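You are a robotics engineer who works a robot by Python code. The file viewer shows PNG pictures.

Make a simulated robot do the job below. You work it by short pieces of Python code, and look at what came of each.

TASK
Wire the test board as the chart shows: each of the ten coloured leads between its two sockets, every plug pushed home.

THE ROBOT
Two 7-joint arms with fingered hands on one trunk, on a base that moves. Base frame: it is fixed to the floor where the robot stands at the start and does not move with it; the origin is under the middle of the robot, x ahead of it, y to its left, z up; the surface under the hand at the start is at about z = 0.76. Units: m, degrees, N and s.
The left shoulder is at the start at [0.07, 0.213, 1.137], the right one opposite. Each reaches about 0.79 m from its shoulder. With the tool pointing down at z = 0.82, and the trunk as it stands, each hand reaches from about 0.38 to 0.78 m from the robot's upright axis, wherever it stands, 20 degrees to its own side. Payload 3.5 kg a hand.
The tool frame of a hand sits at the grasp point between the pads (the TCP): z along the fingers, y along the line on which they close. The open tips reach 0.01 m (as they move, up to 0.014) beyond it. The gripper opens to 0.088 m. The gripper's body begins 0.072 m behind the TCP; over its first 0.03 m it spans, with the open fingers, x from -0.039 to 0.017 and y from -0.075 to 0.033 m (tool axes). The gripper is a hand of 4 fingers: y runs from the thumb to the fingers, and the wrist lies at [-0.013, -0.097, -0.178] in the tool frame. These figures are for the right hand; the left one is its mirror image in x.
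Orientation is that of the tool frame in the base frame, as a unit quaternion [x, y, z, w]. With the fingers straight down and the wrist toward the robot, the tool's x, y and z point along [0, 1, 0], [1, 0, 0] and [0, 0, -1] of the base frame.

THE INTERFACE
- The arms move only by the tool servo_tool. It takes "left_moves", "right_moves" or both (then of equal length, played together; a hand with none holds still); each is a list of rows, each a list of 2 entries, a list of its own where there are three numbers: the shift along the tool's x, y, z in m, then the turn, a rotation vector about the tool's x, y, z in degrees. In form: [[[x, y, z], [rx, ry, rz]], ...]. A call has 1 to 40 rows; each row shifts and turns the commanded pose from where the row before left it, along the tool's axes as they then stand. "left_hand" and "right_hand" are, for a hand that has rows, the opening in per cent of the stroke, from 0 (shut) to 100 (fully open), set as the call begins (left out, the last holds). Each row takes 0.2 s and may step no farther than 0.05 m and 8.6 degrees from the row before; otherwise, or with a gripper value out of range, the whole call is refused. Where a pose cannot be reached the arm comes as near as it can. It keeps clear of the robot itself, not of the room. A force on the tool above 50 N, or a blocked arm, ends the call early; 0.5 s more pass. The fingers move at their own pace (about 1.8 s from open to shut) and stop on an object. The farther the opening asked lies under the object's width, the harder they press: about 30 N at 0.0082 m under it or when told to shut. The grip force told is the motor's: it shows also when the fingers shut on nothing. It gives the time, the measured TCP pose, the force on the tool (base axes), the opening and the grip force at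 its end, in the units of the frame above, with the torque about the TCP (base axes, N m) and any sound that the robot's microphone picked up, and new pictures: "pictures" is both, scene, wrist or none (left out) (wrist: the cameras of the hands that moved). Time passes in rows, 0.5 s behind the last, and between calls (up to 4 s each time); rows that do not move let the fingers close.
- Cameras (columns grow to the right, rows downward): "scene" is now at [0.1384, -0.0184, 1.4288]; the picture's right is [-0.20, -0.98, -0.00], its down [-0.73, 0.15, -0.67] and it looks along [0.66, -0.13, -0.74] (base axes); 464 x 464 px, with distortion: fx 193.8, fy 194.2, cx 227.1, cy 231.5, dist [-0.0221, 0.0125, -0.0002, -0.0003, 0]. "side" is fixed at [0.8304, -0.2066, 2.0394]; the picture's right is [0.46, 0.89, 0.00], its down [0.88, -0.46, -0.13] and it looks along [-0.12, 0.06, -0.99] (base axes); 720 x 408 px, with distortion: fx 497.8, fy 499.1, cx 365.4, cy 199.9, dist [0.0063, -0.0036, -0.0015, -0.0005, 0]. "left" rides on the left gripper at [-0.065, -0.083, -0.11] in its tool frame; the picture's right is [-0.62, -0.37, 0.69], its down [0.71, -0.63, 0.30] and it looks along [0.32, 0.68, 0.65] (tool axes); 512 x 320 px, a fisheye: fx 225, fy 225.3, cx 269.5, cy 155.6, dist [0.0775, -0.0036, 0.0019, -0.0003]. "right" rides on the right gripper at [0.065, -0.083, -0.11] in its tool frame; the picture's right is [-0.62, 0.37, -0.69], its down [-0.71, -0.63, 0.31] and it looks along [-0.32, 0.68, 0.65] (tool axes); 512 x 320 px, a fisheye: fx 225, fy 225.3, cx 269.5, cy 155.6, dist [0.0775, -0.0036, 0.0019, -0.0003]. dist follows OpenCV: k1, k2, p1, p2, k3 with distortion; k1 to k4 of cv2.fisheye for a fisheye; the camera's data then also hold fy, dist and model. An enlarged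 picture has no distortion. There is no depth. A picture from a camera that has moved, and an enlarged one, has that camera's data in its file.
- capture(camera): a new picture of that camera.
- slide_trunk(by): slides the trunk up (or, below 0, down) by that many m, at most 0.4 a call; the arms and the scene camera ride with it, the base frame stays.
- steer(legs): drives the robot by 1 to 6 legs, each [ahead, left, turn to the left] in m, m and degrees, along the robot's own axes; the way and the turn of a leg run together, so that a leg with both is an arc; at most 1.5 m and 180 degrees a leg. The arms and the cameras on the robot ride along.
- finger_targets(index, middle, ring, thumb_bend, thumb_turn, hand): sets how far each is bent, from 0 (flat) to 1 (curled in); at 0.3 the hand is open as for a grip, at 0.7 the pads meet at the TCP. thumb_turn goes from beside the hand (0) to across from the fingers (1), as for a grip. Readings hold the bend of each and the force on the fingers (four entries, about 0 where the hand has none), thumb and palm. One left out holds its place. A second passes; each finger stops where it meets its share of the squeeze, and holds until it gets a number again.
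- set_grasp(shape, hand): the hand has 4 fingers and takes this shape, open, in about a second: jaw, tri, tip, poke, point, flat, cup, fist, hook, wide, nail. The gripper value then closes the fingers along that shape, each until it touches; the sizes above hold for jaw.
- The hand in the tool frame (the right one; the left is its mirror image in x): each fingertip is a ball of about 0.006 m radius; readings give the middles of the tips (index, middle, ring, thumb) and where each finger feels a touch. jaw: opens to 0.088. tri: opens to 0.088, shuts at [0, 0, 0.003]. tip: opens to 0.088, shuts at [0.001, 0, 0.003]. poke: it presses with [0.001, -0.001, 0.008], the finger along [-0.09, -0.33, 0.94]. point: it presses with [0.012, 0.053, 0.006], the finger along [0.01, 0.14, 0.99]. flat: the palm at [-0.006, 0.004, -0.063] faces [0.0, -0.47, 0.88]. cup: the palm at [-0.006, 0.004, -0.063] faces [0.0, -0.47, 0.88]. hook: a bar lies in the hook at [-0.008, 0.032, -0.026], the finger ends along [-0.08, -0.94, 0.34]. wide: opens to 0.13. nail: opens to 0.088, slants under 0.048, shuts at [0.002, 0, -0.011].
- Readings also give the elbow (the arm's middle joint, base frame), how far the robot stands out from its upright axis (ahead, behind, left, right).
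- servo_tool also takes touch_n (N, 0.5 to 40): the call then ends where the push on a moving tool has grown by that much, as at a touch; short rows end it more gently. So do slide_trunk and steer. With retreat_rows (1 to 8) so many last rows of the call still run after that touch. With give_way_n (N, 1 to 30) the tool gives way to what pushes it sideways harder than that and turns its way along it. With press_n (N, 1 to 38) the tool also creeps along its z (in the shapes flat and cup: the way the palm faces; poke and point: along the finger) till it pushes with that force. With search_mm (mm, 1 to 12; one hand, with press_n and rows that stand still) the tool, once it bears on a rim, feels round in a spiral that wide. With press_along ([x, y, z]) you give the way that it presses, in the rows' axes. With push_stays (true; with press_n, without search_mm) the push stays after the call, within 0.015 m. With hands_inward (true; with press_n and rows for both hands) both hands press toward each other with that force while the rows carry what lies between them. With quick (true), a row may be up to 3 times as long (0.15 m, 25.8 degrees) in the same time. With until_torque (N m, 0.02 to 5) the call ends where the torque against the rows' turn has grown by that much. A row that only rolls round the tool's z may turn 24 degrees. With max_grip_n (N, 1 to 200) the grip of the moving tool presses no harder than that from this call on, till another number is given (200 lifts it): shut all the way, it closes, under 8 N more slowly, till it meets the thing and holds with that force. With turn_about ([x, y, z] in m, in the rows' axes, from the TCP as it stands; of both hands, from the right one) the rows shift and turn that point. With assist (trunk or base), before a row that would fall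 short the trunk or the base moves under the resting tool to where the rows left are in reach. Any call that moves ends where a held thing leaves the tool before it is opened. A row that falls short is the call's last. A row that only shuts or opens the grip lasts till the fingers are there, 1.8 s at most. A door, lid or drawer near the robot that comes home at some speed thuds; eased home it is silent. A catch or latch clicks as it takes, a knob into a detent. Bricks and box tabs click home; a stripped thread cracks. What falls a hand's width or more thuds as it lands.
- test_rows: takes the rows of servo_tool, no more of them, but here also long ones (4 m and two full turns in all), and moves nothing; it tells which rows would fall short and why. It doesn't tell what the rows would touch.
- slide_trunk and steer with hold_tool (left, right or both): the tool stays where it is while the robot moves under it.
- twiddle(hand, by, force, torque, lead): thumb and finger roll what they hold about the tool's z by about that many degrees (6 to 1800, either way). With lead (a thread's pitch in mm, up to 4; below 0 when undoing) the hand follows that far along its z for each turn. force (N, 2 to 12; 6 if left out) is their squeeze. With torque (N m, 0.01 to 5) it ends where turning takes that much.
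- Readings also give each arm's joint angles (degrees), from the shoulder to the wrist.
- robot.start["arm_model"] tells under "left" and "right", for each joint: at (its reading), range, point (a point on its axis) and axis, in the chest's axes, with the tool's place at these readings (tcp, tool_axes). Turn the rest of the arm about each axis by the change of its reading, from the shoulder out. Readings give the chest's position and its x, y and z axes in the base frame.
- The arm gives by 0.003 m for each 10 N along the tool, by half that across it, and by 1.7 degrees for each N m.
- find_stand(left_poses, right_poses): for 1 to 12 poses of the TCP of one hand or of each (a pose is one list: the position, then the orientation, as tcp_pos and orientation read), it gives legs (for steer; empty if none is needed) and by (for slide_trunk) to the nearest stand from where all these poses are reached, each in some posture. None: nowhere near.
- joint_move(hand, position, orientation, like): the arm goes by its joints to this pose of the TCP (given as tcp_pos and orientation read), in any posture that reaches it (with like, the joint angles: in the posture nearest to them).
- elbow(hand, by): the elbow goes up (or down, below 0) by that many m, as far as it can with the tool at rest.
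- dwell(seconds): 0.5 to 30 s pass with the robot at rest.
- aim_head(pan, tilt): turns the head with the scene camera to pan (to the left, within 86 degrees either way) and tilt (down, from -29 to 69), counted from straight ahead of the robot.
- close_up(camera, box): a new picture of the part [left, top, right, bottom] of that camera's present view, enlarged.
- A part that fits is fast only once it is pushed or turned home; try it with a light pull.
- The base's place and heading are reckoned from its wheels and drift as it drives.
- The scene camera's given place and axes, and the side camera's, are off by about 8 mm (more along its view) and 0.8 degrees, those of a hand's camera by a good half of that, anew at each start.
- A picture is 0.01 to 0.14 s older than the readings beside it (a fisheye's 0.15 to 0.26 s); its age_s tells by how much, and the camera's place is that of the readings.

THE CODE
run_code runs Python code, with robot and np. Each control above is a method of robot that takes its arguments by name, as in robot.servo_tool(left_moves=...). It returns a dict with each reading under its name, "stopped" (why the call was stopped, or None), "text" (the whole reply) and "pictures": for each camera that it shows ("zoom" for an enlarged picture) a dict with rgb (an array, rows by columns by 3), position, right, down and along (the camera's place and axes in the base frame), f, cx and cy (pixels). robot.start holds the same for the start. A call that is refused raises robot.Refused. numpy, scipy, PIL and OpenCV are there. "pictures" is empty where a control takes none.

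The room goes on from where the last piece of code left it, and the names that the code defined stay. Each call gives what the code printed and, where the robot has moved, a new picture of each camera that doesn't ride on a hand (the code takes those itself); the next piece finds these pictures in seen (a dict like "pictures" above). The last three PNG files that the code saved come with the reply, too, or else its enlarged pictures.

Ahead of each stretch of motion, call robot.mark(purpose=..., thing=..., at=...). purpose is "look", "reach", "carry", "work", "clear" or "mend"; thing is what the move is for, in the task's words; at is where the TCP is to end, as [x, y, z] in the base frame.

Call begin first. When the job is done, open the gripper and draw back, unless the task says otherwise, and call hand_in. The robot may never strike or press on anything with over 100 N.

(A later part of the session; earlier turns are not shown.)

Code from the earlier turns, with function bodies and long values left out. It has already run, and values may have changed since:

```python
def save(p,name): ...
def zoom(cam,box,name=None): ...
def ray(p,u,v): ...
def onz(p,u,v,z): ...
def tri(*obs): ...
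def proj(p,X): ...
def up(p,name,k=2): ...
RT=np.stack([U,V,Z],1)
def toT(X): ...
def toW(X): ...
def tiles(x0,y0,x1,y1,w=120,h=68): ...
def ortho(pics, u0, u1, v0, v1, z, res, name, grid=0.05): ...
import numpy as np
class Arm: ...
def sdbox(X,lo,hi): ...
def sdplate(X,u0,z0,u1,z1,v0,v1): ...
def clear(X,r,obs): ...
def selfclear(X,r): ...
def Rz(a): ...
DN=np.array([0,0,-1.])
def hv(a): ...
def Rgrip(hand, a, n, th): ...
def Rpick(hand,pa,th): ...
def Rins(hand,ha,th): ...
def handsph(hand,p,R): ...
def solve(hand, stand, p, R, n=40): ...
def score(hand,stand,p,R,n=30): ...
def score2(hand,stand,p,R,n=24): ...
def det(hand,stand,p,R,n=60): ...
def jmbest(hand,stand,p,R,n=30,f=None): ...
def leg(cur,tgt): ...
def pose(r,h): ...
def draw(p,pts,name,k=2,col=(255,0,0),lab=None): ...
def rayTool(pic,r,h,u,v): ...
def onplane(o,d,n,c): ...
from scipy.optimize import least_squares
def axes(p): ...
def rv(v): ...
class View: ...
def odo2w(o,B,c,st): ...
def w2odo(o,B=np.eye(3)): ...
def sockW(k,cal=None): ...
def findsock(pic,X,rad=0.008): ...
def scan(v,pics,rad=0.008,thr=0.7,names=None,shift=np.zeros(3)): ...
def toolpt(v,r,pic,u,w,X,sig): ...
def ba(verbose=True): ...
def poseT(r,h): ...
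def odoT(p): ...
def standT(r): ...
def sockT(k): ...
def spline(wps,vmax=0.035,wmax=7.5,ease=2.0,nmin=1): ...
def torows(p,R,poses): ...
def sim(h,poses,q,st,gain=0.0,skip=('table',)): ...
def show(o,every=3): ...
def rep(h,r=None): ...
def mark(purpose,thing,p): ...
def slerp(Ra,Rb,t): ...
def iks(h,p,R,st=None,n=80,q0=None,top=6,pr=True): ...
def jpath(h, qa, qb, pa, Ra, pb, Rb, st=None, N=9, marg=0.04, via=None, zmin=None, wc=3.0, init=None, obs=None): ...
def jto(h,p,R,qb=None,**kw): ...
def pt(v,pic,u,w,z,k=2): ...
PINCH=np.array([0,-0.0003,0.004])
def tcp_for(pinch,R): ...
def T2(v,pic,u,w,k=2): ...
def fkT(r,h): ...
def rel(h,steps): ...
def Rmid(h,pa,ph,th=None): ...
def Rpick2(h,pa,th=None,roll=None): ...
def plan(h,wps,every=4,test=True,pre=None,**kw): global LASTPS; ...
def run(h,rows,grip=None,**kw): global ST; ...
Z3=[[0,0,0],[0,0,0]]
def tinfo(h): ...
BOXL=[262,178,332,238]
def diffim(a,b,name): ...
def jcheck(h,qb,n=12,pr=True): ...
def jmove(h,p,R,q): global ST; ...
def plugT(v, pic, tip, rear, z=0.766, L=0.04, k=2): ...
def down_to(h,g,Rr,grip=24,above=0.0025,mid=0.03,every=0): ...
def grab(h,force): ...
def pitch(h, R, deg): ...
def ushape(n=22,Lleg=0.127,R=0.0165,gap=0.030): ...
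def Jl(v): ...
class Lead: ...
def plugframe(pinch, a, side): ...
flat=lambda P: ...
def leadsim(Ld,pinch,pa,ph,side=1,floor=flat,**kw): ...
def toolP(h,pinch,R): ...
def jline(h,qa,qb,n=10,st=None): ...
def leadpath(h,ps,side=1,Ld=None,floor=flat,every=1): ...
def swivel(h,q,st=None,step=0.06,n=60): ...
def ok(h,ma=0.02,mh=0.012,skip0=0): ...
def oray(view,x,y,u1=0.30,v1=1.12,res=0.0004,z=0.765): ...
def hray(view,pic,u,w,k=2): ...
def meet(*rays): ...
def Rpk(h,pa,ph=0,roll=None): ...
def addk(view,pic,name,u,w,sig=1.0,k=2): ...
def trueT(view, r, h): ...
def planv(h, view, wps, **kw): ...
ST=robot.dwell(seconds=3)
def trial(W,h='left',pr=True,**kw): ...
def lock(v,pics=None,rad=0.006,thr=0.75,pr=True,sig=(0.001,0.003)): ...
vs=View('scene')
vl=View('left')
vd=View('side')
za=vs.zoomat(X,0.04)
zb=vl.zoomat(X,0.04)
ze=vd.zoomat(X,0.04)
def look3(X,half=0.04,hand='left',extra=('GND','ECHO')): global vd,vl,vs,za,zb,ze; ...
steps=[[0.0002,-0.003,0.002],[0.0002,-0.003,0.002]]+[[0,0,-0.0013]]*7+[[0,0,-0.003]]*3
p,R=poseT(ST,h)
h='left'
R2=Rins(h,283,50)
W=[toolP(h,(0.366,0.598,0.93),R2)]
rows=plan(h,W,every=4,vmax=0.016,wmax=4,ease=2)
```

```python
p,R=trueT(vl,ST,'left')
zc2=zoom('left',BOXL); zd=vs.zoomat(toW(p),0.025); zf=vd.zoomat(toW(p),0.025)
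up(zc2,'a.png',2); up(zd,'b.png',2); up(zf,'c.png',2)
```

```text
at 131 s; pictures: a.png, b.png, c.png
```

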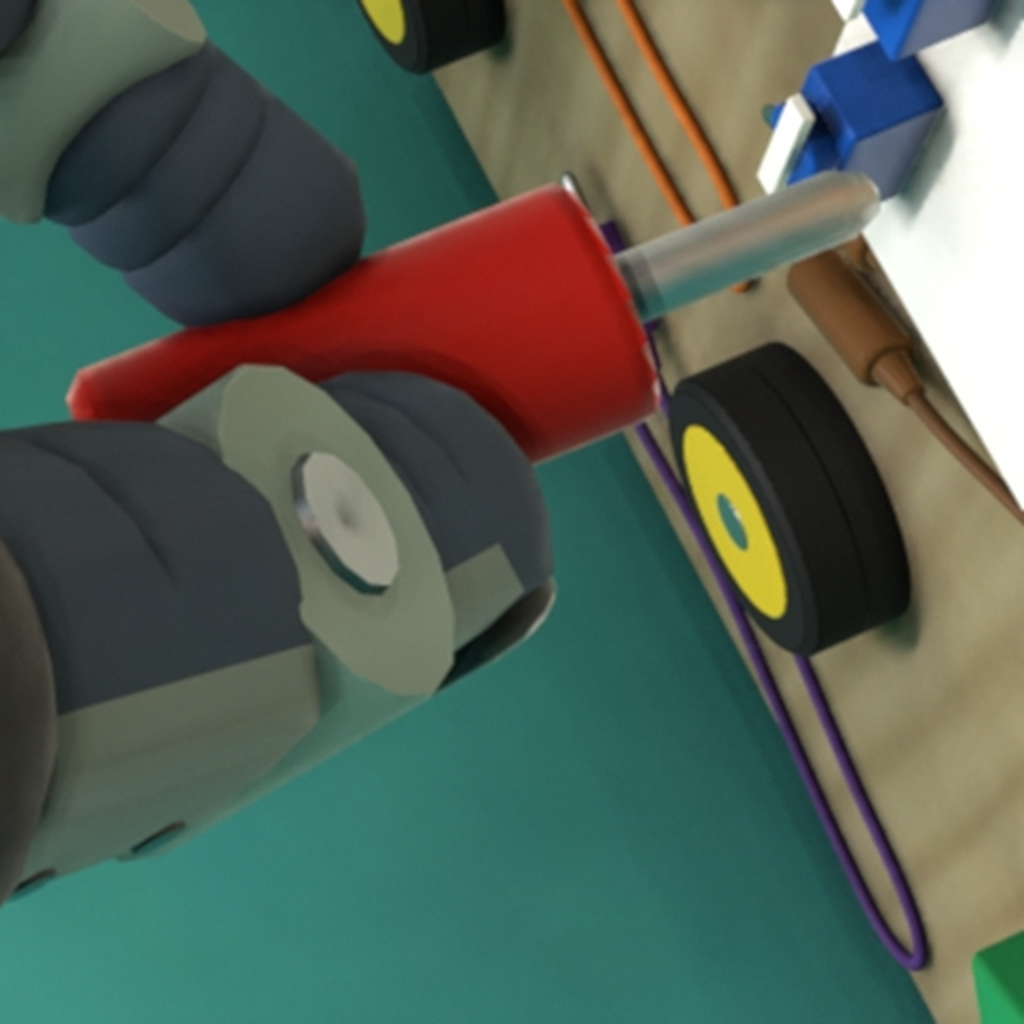

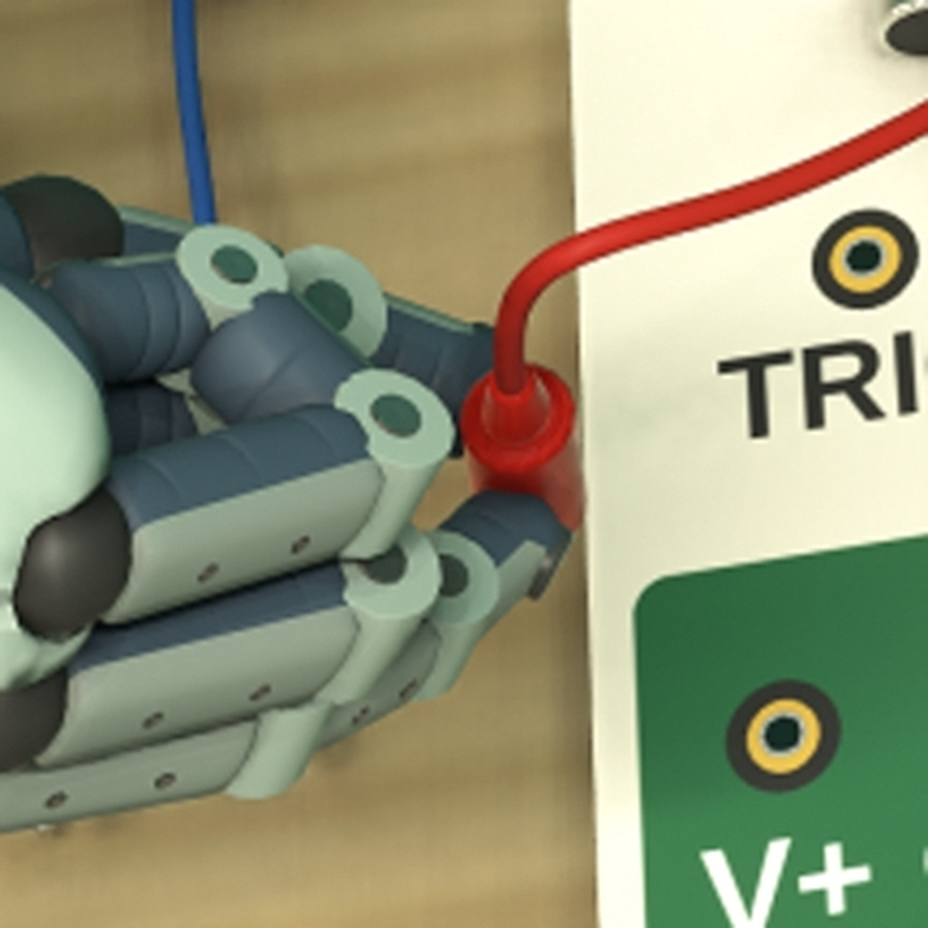

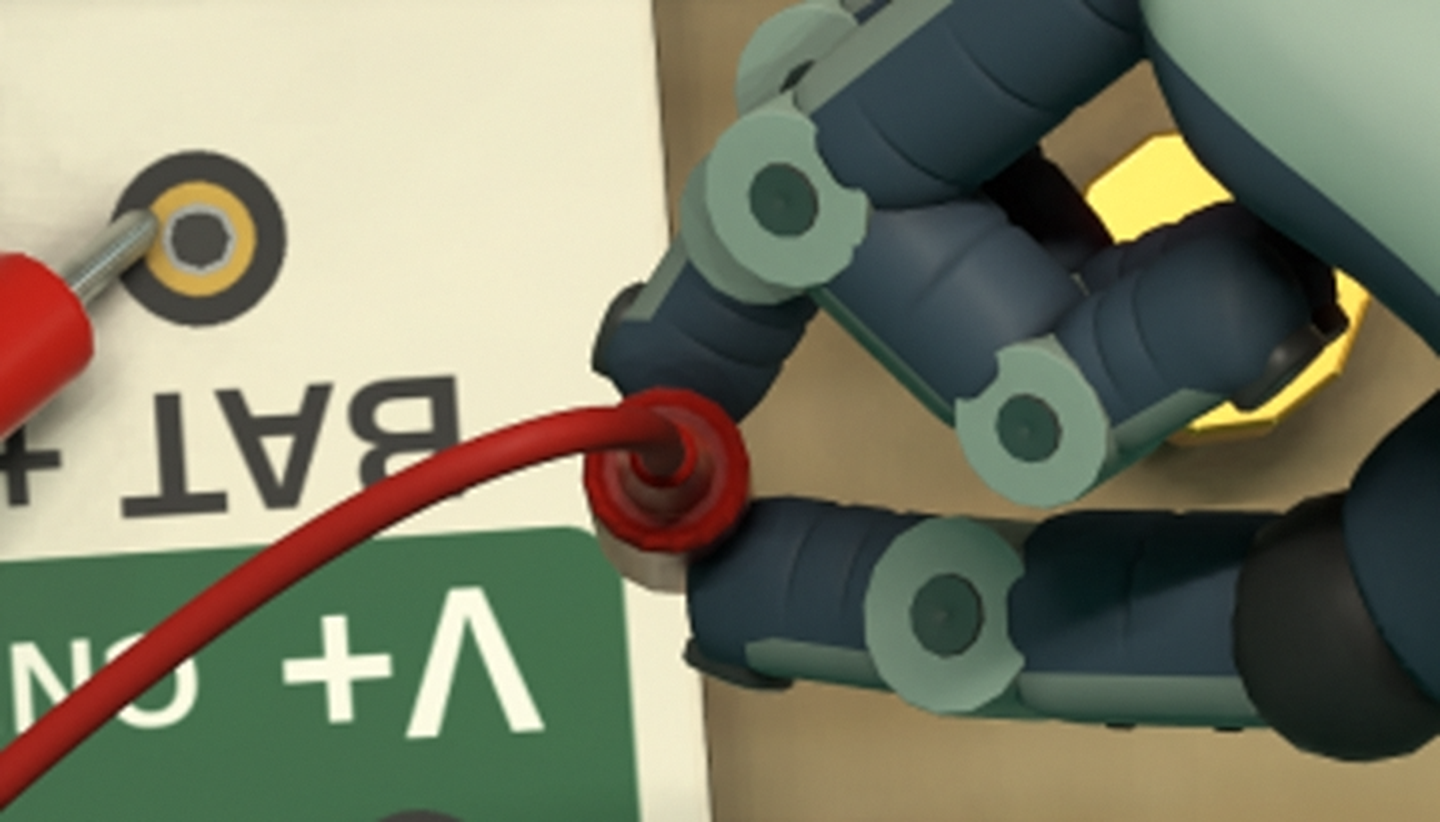

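```python
src='''
SS=dict(tip=0.0,face=0.014,rear=0.0395,boot=0.049)
def fitplug(obs,x0,d0=(0,0,-1.),pr=True):
    # returns the pin's tip and the pin's direction (table frame)
    rs=[(k,)+hray(v,pic,u,w) for v,pic,k,u,w in obs]; rs=[(k,toT(o),RT.T@d) for k,o,d in rs]; d0=np.array(d0,float); d0/=np.linalg.norm(d0)
    def res(x):
        a=rv(x[3:])@d0; o_=[[0.01*x[3:]@d0],1e-3*x[3:]]
        for k,o,d in rs:
            if k in ('sil','pin'): n=np.cross(a,d); n/=np.linalg.norm(n); o_.append([abs((x[:3]-o)@n)-(0.0059 if k=='sil' else 0.002)])
            else: o_.append(np.cross(x[:3]-SS[k]*a-o,d))
        return np.concatenate(o_)
    s=least_squares(res,np.r_[x0,0,0,0],x_scale=[1e-3]*3+[0.05]*3); a=rv(s.x[3:])@d0
    if pr: print('plug tip',np.round(s.x[:3],4),'dir',np.round(a,3),'tilt %.1f'%np.degrees(np.arccos(-a[2])),'heading %.0f'%np.degrees(np.arctan2(a[1],a[0])),'max res mm %.2f'%(1000*np.abs(s.fun).max()))
    return s.x[:3],a
def aim(h,view,tip,a,X,turn=1.0,yaw=0):
    # the tool pose (as read) that puts the pin's tip on X with the pin straight down
    pt_,Rt=trueT(view,ST,h); p,R=poseT(ST,h); ax=np.cross(a,DN); M=Rz(yaw)@rv(turn*ax/max(np.linalg.norm(ax),1e-9)*np.arcsin(min(1,np.linalg.norm(ax))))
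    return (p+(np.array(X)+M@(pt_-tip)-pt_),M@R)
'''
open('fp.py','w').write(src); exec(src)
h='left'; p,R=trueT(vl,ST,h)
tip,a=fitplug([(vl,zc2,'face',612,292),(vl,zc2,'tip',876,196),(vl,zc2,'sil',110,362),(vl,zc2,'sil',540,190),(vl,zc2,'sil',640,420),(vs,zd,'rear',518,418),(vs,zd,'face',531,497),(vd,zf,'rear',667,468),(vd,zf,'face',668,512)],p+[0,0,-0.03])
print('tool',R.T@(tip-p),R.T@a)
W=[aim(h,vl,tip,a,sockT('V+')+[0,0,0.04],yaw=4),aim(h,vl,tip,a,sockT('V+')+[0,0,0.008],yaw=5)]
rows=plan(h,W,every=4,vmax=0.016,wmax=4,ease=2)
if ok(h,mh=0.005):
    mark('carry','red plug to V+',W[-1][0]); run(h,rows); tinfo(h)
    look3(sockT('V+')+[0,0,0.02],0.03,extra=('A','ECHO')); zc2=zoom('left',[262,165,352,245]); up(zc2,'b.png',2)
```

```text
plug tip [0.3658 0.5972 0.9038] dir [ 0.057  0.086 -0.995] tilt 5.9 heading 57 max res mm 0.91
tool [-0.0203 -0.0049  0.022 ] [-0.805  -0.0753  0.5885]
 0 [0.363 0.602 0.929] [ 83  32  66  74  40 -58 142] err 0.000 arm 0.097 rover hand 0.073 rover self 0.12 el [0.25 0.88 1.23]
 4 [0.381 0.591 0.881] [ 74  25  65  57  34 -66 140] err 0.000 arm 0.055 rover hand 0.040 rover self 0.10 el [0.25 0.84 1.18]
 8 [0.382 0.59  0.835] [ 67  19  62  45  30 -71 140] err 0.000 arm 0.035 rover hand 0.023 rover self 0.08 el [0.25 0.81 1.15]
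gain 0.0 arm 0.035 rover @8 hand 0.023 rover @8 maxerr 0.000 end q [ 67  19  62  45  30 -71 140]
gain 0.02 arm 0.035 rover @8 hand 0.023 rover @8 maxerr 0.000 end q [ 67  19  63  43  33 -71 137]
9 rows: every row is in reach
left stop: None T [0.3824 0.5881 0.8367] F [-0.1298  0.0562  0.1   ] w 0.0073 grip 5.5 q [ 68  20  63  46  30 -69 139] el [0.24 0.82 1.15] zc 1.2721
    {'left_touch': [[0.0002, 0.0054, 0.004], None, None, [0.0016, -0.0053, 0.0036]], "left joints allow a turn about the tool's z of": [260.0, -80.0]}
  pinch [0.3835 0.5851 0.8343] ff [4.3, 0.0, 0.0, 0.1, 4.4, 0.1] tips [-0.001, 0.0083, 0.0024] [0.0, -0.008, 0.0025] touch [[0.0002, 0.0054, 0.004], None, None, [0.0016, -0.0053, 0.0036]] depth [0.0018, None, None, 0.0012]
scene locked on ['GND', 'A', 'B', 'TRIG', 'ECHO'] err mm 0.02 d [ 0.1 -0.  -0.1] [-0.01 -0.02  0.  ]
left locked on ['GND', 'V+', 'TRIG'] err mm 0.11 d [-1.2 -1.6  0.8] [-0.15  0.11 -0.18]
side locked on ['GND', 'A', 'B', 'C', 'D', 'BAT-', 'BEEP', 'TRIG', 'PAN'] err mm 0.04 d [ 0.  -0.   0.4] [-0.    0.01  0.  ]
at 134 s; pictures: scene, side, a.png, c.png, b.png
```

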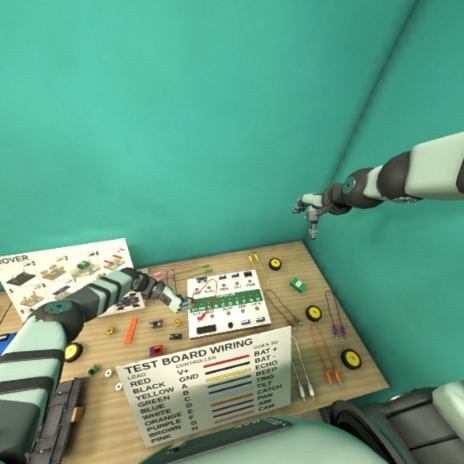

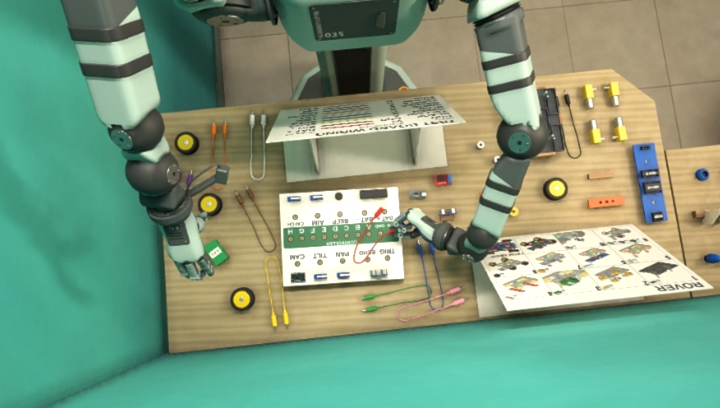

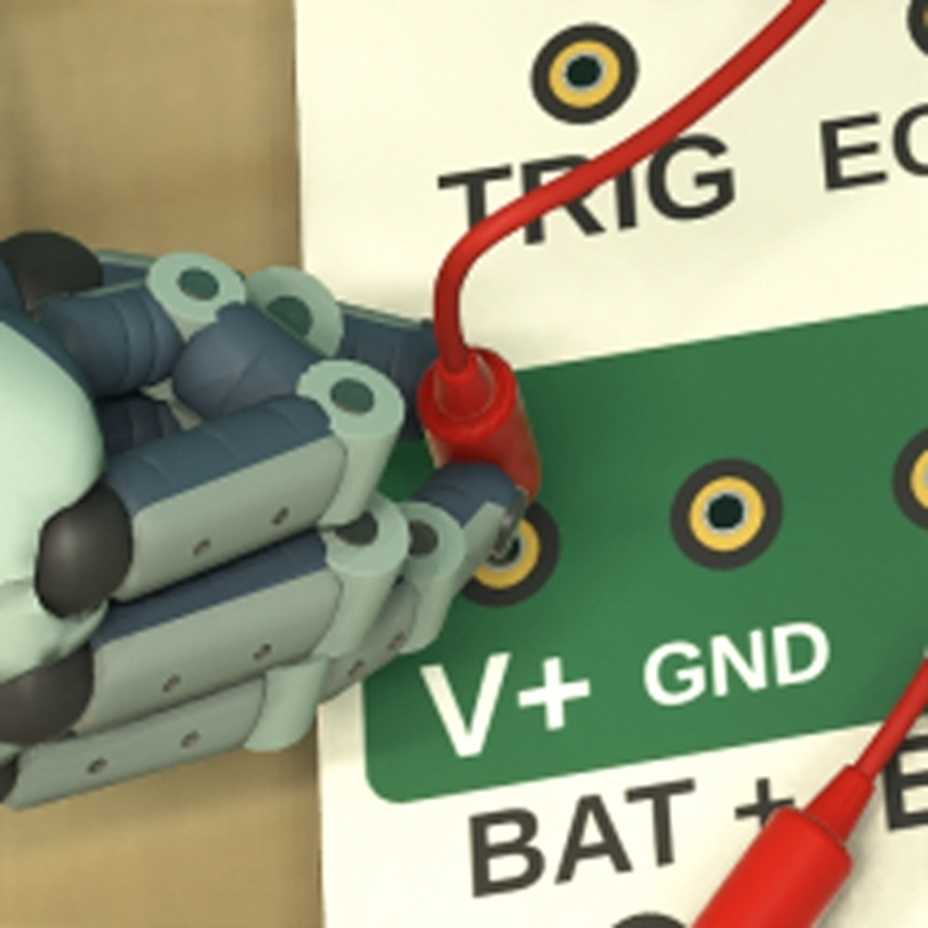

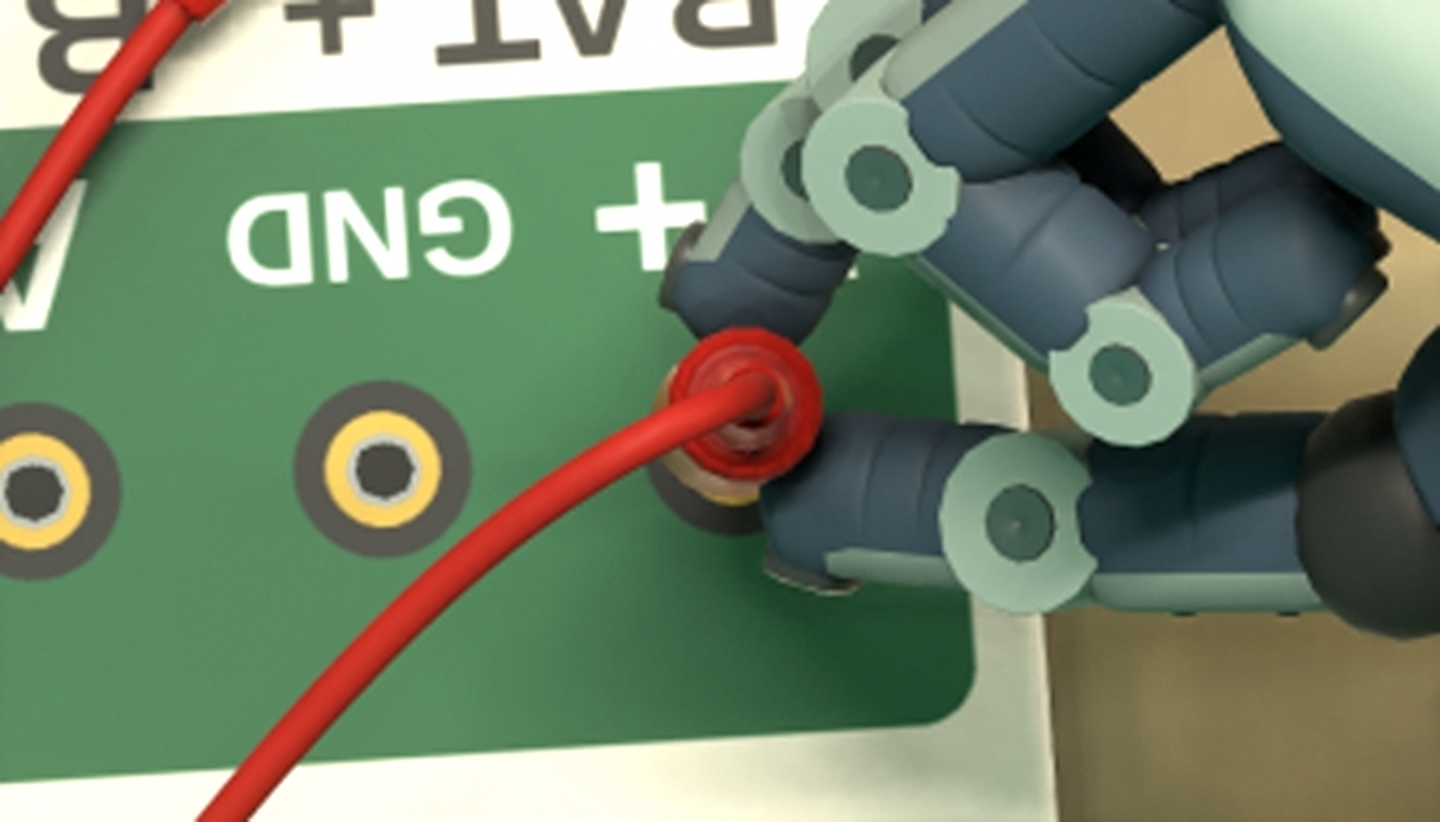

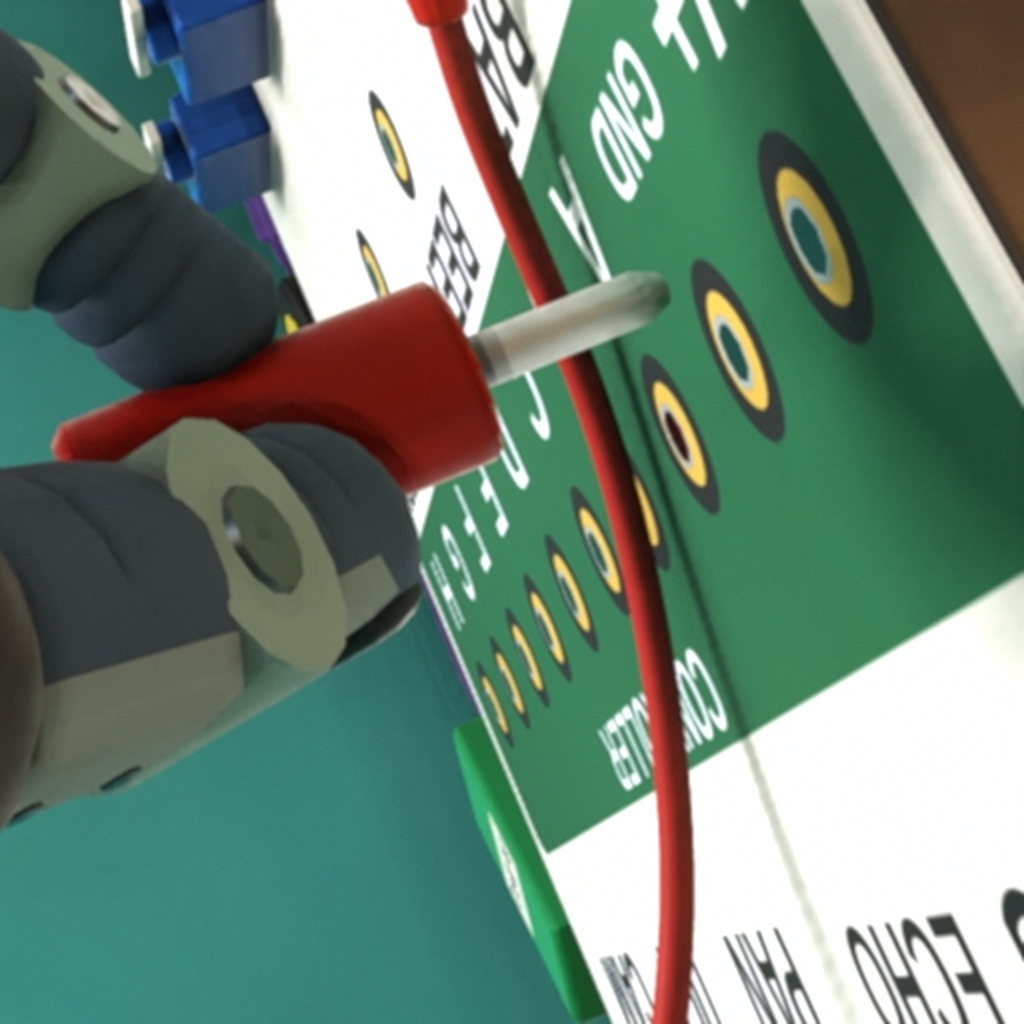

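```python
h='left'
addk(vl,zc2,'V+',811,240); addk(vl,zc2,'GND',734,352); addk(vl,zc2,'A',677,436)
print(proj(vl.fix(zc2),np.array([sockW(k) for k in ('V+','GND','A')]))*2+0.5)
p,R=trueT(vl,ST,h)
tip,a=fitplug([(vl,zc2,'face',466,366),(vl,zc2,'tip',668,289),(vl,zc2,'sil',90,414),(vl,zc2,'sil',410,287),(vl,zc2,'sil',480,465),(vs,za,'rear',468,399),(vs,za,'face',490,478),(vd,ze,'rear',746,402),(vd,ze,'face',733,428)],p+[0,0,-0.03])
print(tip-sockT('V+'),'tool',R.T@(tip-p),R.T@a)
```

```text
[[811.3363 238.4084]
 [734.0754 350.0242]
 [676.5022 433.198 ]]
plug tip [0.3838 0.5811 0.8083] dir [ 0.009  0.018 -1.   ] tilt 1.2 heading 64 max res mm 0.57
[-0.0004 -0.001   0.0091] tool [-0.0206 -0.0031  0.0221] [-0.8141 -0.0912  0.5735]
at 134 s; pictures: none, as the robot has not moved
```

```python
h='left'
steps=[[0.0002,0.0005,-0.002],[0.0002,0.0004,-0.002],[0,0,-0.002],[0,0,-0.002]]+[[0,0,-0.0015]]*11
p,R=poseT(ST,h); mark('work','red plug into V+',p+np.sum(steps,0))
run(h,rel(h,steps),touch_n=3); tinfo(h); print(poseT(ST,h)[0]-p); print(ST['text'][:400])
look3(sockT('V+')+[0,0,0.012],0.03,extra=('A','ECHO')); zc2=zoom('left',[262,165,352,245]); up(zc2,'b.png',2)
```

```text
left stop: stopped in row 15 (left hand): the force on the tool changed by as much as was asked; the commanded pose now lies on the row's line, as far along as the tool got T [0.3823 0.5903 0.8131] F [-1.1431  2.3438  0.3   ] w 0.0051 grip 7.8 q [ 64  15  60  36  27 -75 140] el [0.24 0.8  1.13] zc 1.2721
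    {'left_touch': [[0.0014, 0.0043, 0.0057], None, None, [0.0008, -0.0008, 0.005]], "left joints allow a turn about the tool's z of": [250.0, -100.0], 'stopped in row 15 (left hand)': "the force on the tool changed by as much as was asked; the commanded pose now lies on the row's line, as far along as the tool got"}
  pinch [0.3834 0.5873 0.8107] ff [4.5, 0.0, 0.0, 0.0, 3.6, 0.1] tips [-0.0016, 0.0067, 0.0033] [0.0001, -0.0045, 0.0012] touch [[0.0014, 0.0043, 0.0057], None, None, [0.0008, -0.0008, 0.005]] depth [0.0019, None, None, 0.0024]
[-0.0001  0.0022 -0.0236]
time_s: 137.9
left_tcp_pos: [0.7913, -0.1017, 0.8131]
left_orientation: [-0.622, 0.638, -0.285, -0.353]
left_contact_force: [-0.2, 2.6, 0.3]
left_torque: [-0.02, 0.02, 0.0]
left_grip_width: 0.0051
left_finger_force: 7.8
left_shape: tip
left_bend: [0.7, 0.97, 0.98, 0.73, 1.0]
left_finger forces: [4.5, 0.0, 0.0, 0.0, 3.6, 0.1]
left_fingertips: [[-0.0016, 0.0067, 0.0033], [0.0082, -0.0035, -0.0439], 
scene locked on ['GND', 'A', 'TRIG'] err mm 0.02 d [ 0.1  0.  -0. ] [ 0.01 -0.02  0.  ]
left no sockets
side locked on ['GND', 'A', 'C', 'D', 'BAT-', 'BEEP', 'TRIG', 'ECHO', 'PAN'] err mm 0.04 d [ 0.  -0.   0.4] [-0.    0.01  0.  ]
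at 139 s; pictures: scene, side, a.png, c.png, b.png
```

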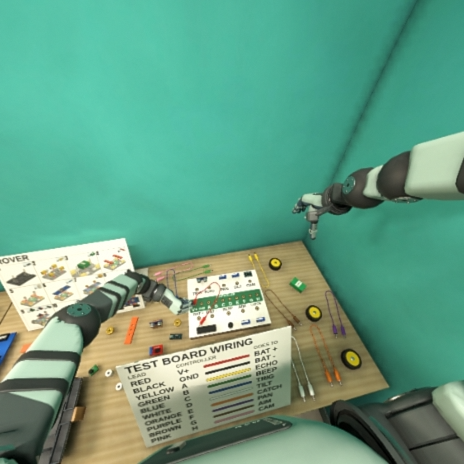

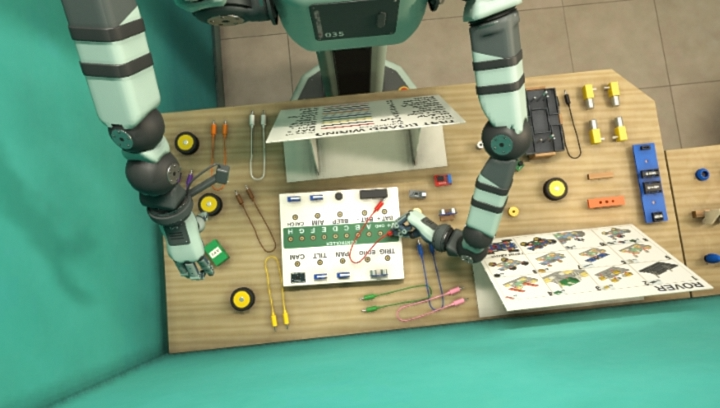

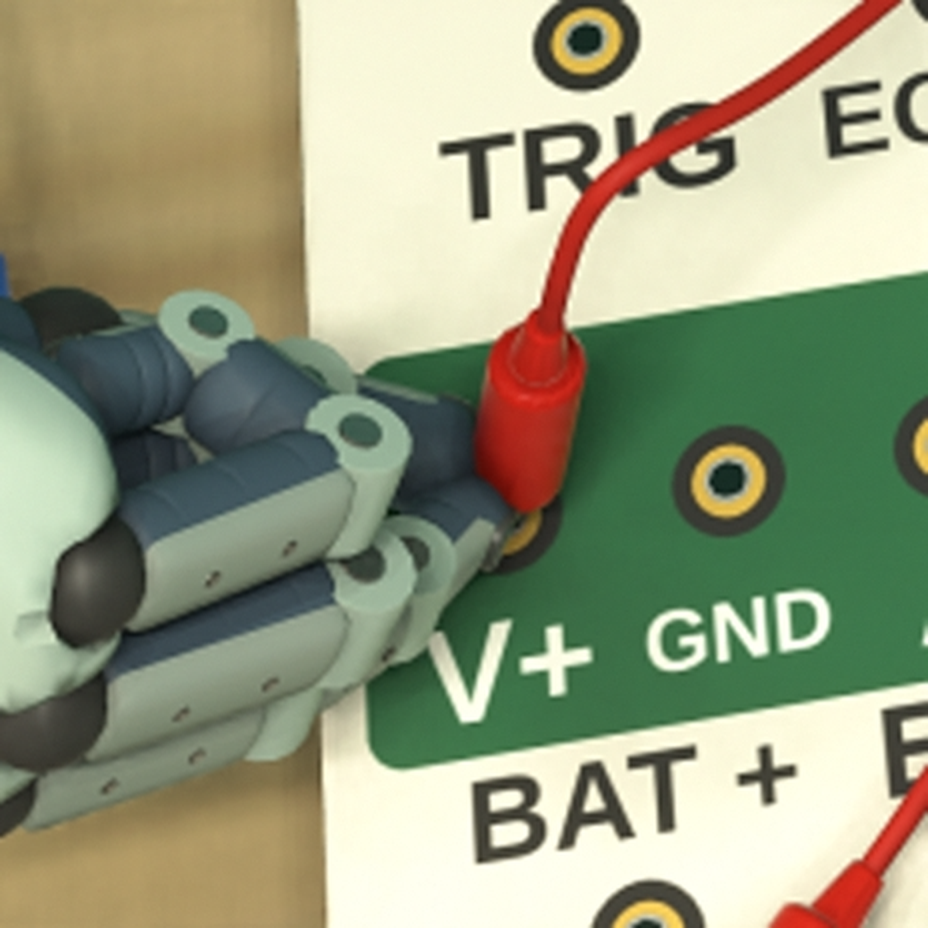

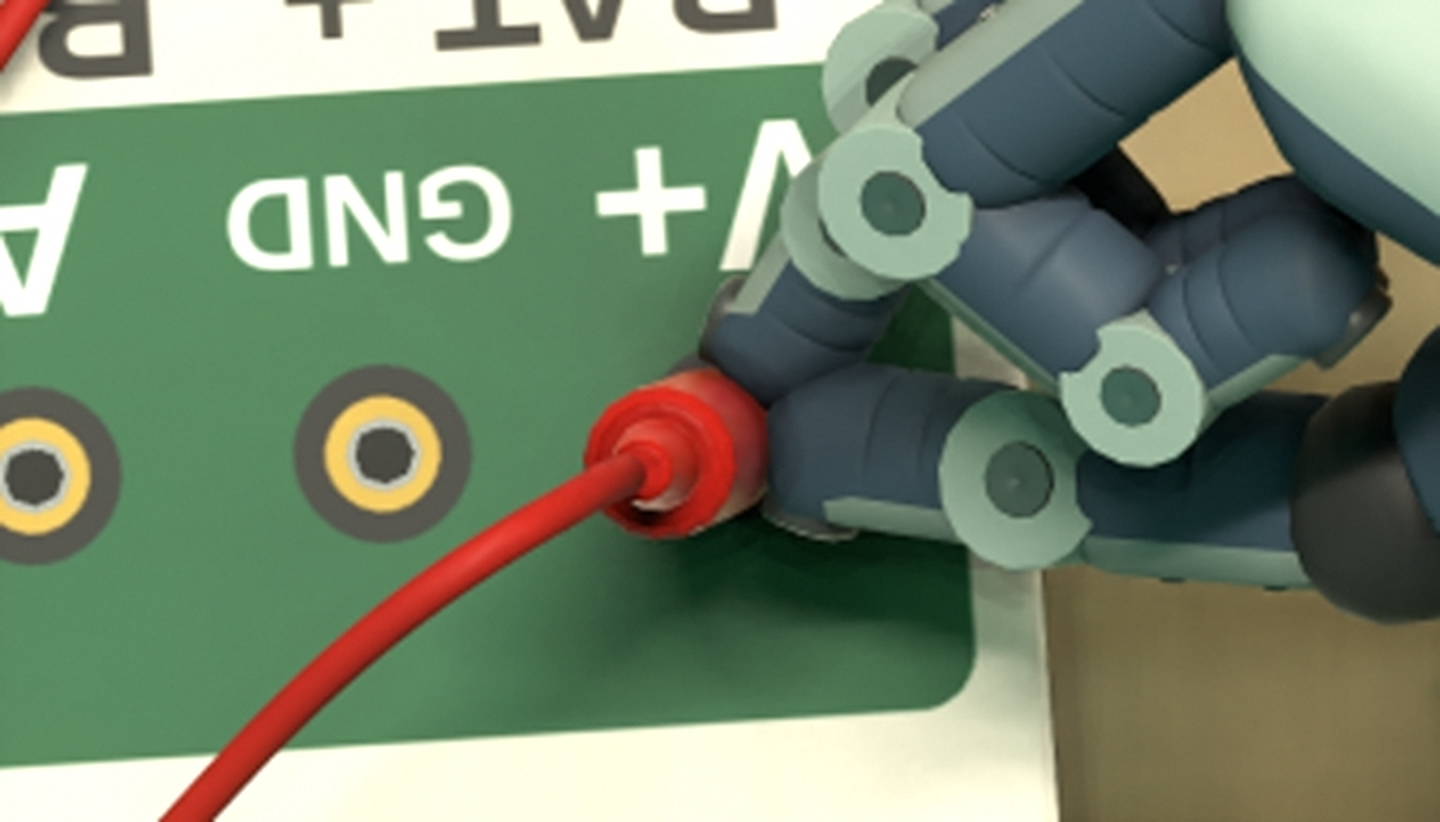

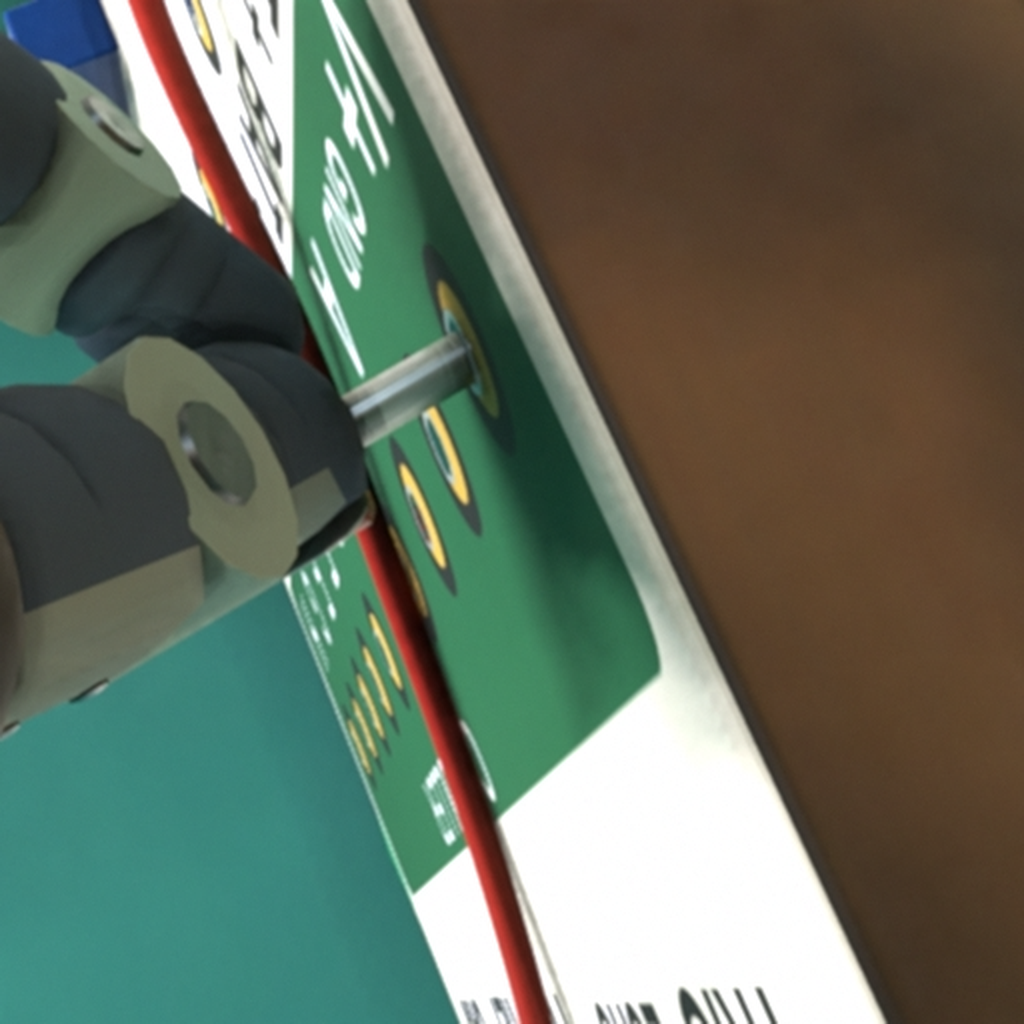

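```python
h='left'
print(ST['text'][:900])
vl.d=np.zeros(6)
print(proj(vl.fix(zc2),np.array([sockW(k) for k in ('V+','GND','A')]))*2+0.5)
tip,a=fitplug([(vs,za,'rear',535,365),(vs,za,'face',519,468),(vs,za,'boot',547,322),(vd,ze,'rear',660,462),(vd,ze,'face',699,446),(vd,ze,'boot',645,468)],sockT('V+'))
print(tip-sockT('V+'), 'at board plane',tip+a*(0.7991-tip[2])/a[2]-sockT('V+'))
p,R=poseT(ST,h); print('pinch',p+R@PINCH,'barrel mid',tip-0.027*a, 'in tool',R.T@(tip-0.027*a-p))
```

```text
time_s: 137.9
left_tcp_pos: [0.7913, -0.1017, 0.8131]
left_orientation: [-0.622, 0.638, -0.285, -0.353]
left_contact_force: [-0.2, 2.6, 0.3]
left_torque: [-0.02, 0.02, 0.0]
left_grip_width: 0.0051
left_finger_force: 7.8
left_shape: tip
left_bend: [0.7, 0.97, 0.98, 0.73, 1.0]
left_finger forces: [4.5, 0.0, 0.0, 0.0, 3.6, 0.1]
left_fingertips: [[-0.0016, 0.0067, 0.0033], [0.0082, -0.0035, -0.0439], [0.0207, -0.0049, -0.0505], [0.0001, -0.0045, 0.0012]]
left_touch: [[0.0014, 0.0043, 0.0057], -, -, [0.0008, -0.0008, 0.005]]
left_joint angles: [64.0, 15.0, 60.2, 36.2, 26.8, -74.6, 139.6]
left_elbow: [0.7416, 0.1407, 1.1316]
right_tcp_pos: [0.6721, -0.4354, 1.1703]
right_orientation: [0.828, 0.561, -0.001, -0.001]
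right_contact_force: [-0.4, -0.2, 0.1]
right_torque: [-0.02, 0.01, 0.0]
right_grip_width: 0.0876
right_finger_force: 0.2
right_shape: jaw
right_bend: [0.3, 0.3, 0.3, 0.3, 0.97]
right
[[436.6198 350.791 ]
 [413.8288 443.5884]
 [396.6936 513.3574]]
plug tip [0.3847 0.5817 0.7946] dir [-0.082  0.2   -0.976] tilt 12.5 heading 112 max res mm 0.77
[ 0.0005 -0.0004 -0.0045] at board plane [ 0.0009 -0.0013 -0.    ]
pinch [0.3834 0.5873 0.8107] barrel mid [0.387  0.5763 0.821 ] in tool [0.0151 0.0004 0.0073]
at 139 s; pictures: none, as the robot has not moved
```

```python
h='left'
DEEP={'left':np.array([-0.0015,-0.0003,0.0017]),'right':np.array([0.0015,-0.0003,0.0017])}
g=tip-0.029*a
Rg=Rgrip(h,a,(lambda n:(n-a*(n@a))/np.linalg.norm(n-a*(n@a)))(hv(290)),50)
W=[(g-0.008*hv(290)-Rg@DEEP[h],Rg)]
rows=plan(h,W,every=2,vmax=0.006,wmax=5,ease=1)
rows=[Z3]*2+rows; print(Z3,len(rows))
mark('mend','red plug in V+',W[-1][0]); run(h,rows,grip=23); tinfo(h)
look3(sockT('V+')+[0,0,0.02],0.03,extra=('A','ECHO')); zc2=zoom('left',[262,165,352,245]); up(zc2,'b.png',2)
```

```text
0 [0.382 0.59  0.814] [ 64  15  60  36  28 -74 140] err 0.000 arm 0.027 rover hand 0.014 board self 0.07 el [0.24 0.79 1.13]
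 2 [0.383 0.587 0.819] [ 68  16  61  44  34 -65 142] err 0.000 arm 0.044 rover hand 0.020 board self 0.08 el [0.25 0.8  1.15]
 4 [0.384 0.584 0.824] [ 71  16  61  48  38 -59 145] err 0.000 arm 0.062 rover hand 0.025 board self 0.08 el [0.26 0.8  1.17]
 5 [0.384 0.583 0.825] [ 72  15  61  49  39 -57 146] err 0.000 arm 0.067 rover hand 0.026 board self 0.08 el [0.26 0.8  1.17]
gain 0.0 arm 0.027 rover @0 hand 0.014 board @0 maxerr 0.000 end q [ 72  15  61  49  39 -57 146]
gain 0.02 arm 0.027 rover @0 hand 0.014 board @0 maxerr 0.000 end q [ 72  15  63  48  43 -57 144]
6 rows: every row is in reach
[[0, 0, 0], [0, 0, 0]] 8
left stop: None T [0.3857 0.5827 0.8257] F [ 0.0368 -0.093  -0.2   ] w 0.0202 grip 0.0 q [ 73  16  62  51  40 -55 146] el [0.25 0.81 1.17] zc 1.2721
    {"left joints allow a turn about the tool's z of": [210.0, -70.0]}
  pinch [0.3868 0.5805 0.8225] ff [0.0, 0.0, 0.1, 0.0, 0.1, 0.0] tips [0.0002, 0.0158, 0.0026] [-0.0004, -0.017, 0.0014] touch None depth None
scene locked on ['GND', 'A', 'TRIG', 'ECHO'] err mm 0.03 d [ 0.2 -0.  -0.1] [ 0.   -0.02 -0.  ]
left locked on ['V+', 'TRIG', 'ECHO'] err mm 0.11 d [-1.7 -2.   0.4] [-0.05  0.3  -0.  ]
side locked on ['GND', 'A', 'C', 'D', 'BAT-', 'BEEP', 'TRIG', 'ECHO', 'PAN'] err mm 0.05 d [ 0.  -0.   0.4] [-0.    0.01 -0.  ]
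at 142 s; pictures: scene, side, a.png, c.png, b.png
```

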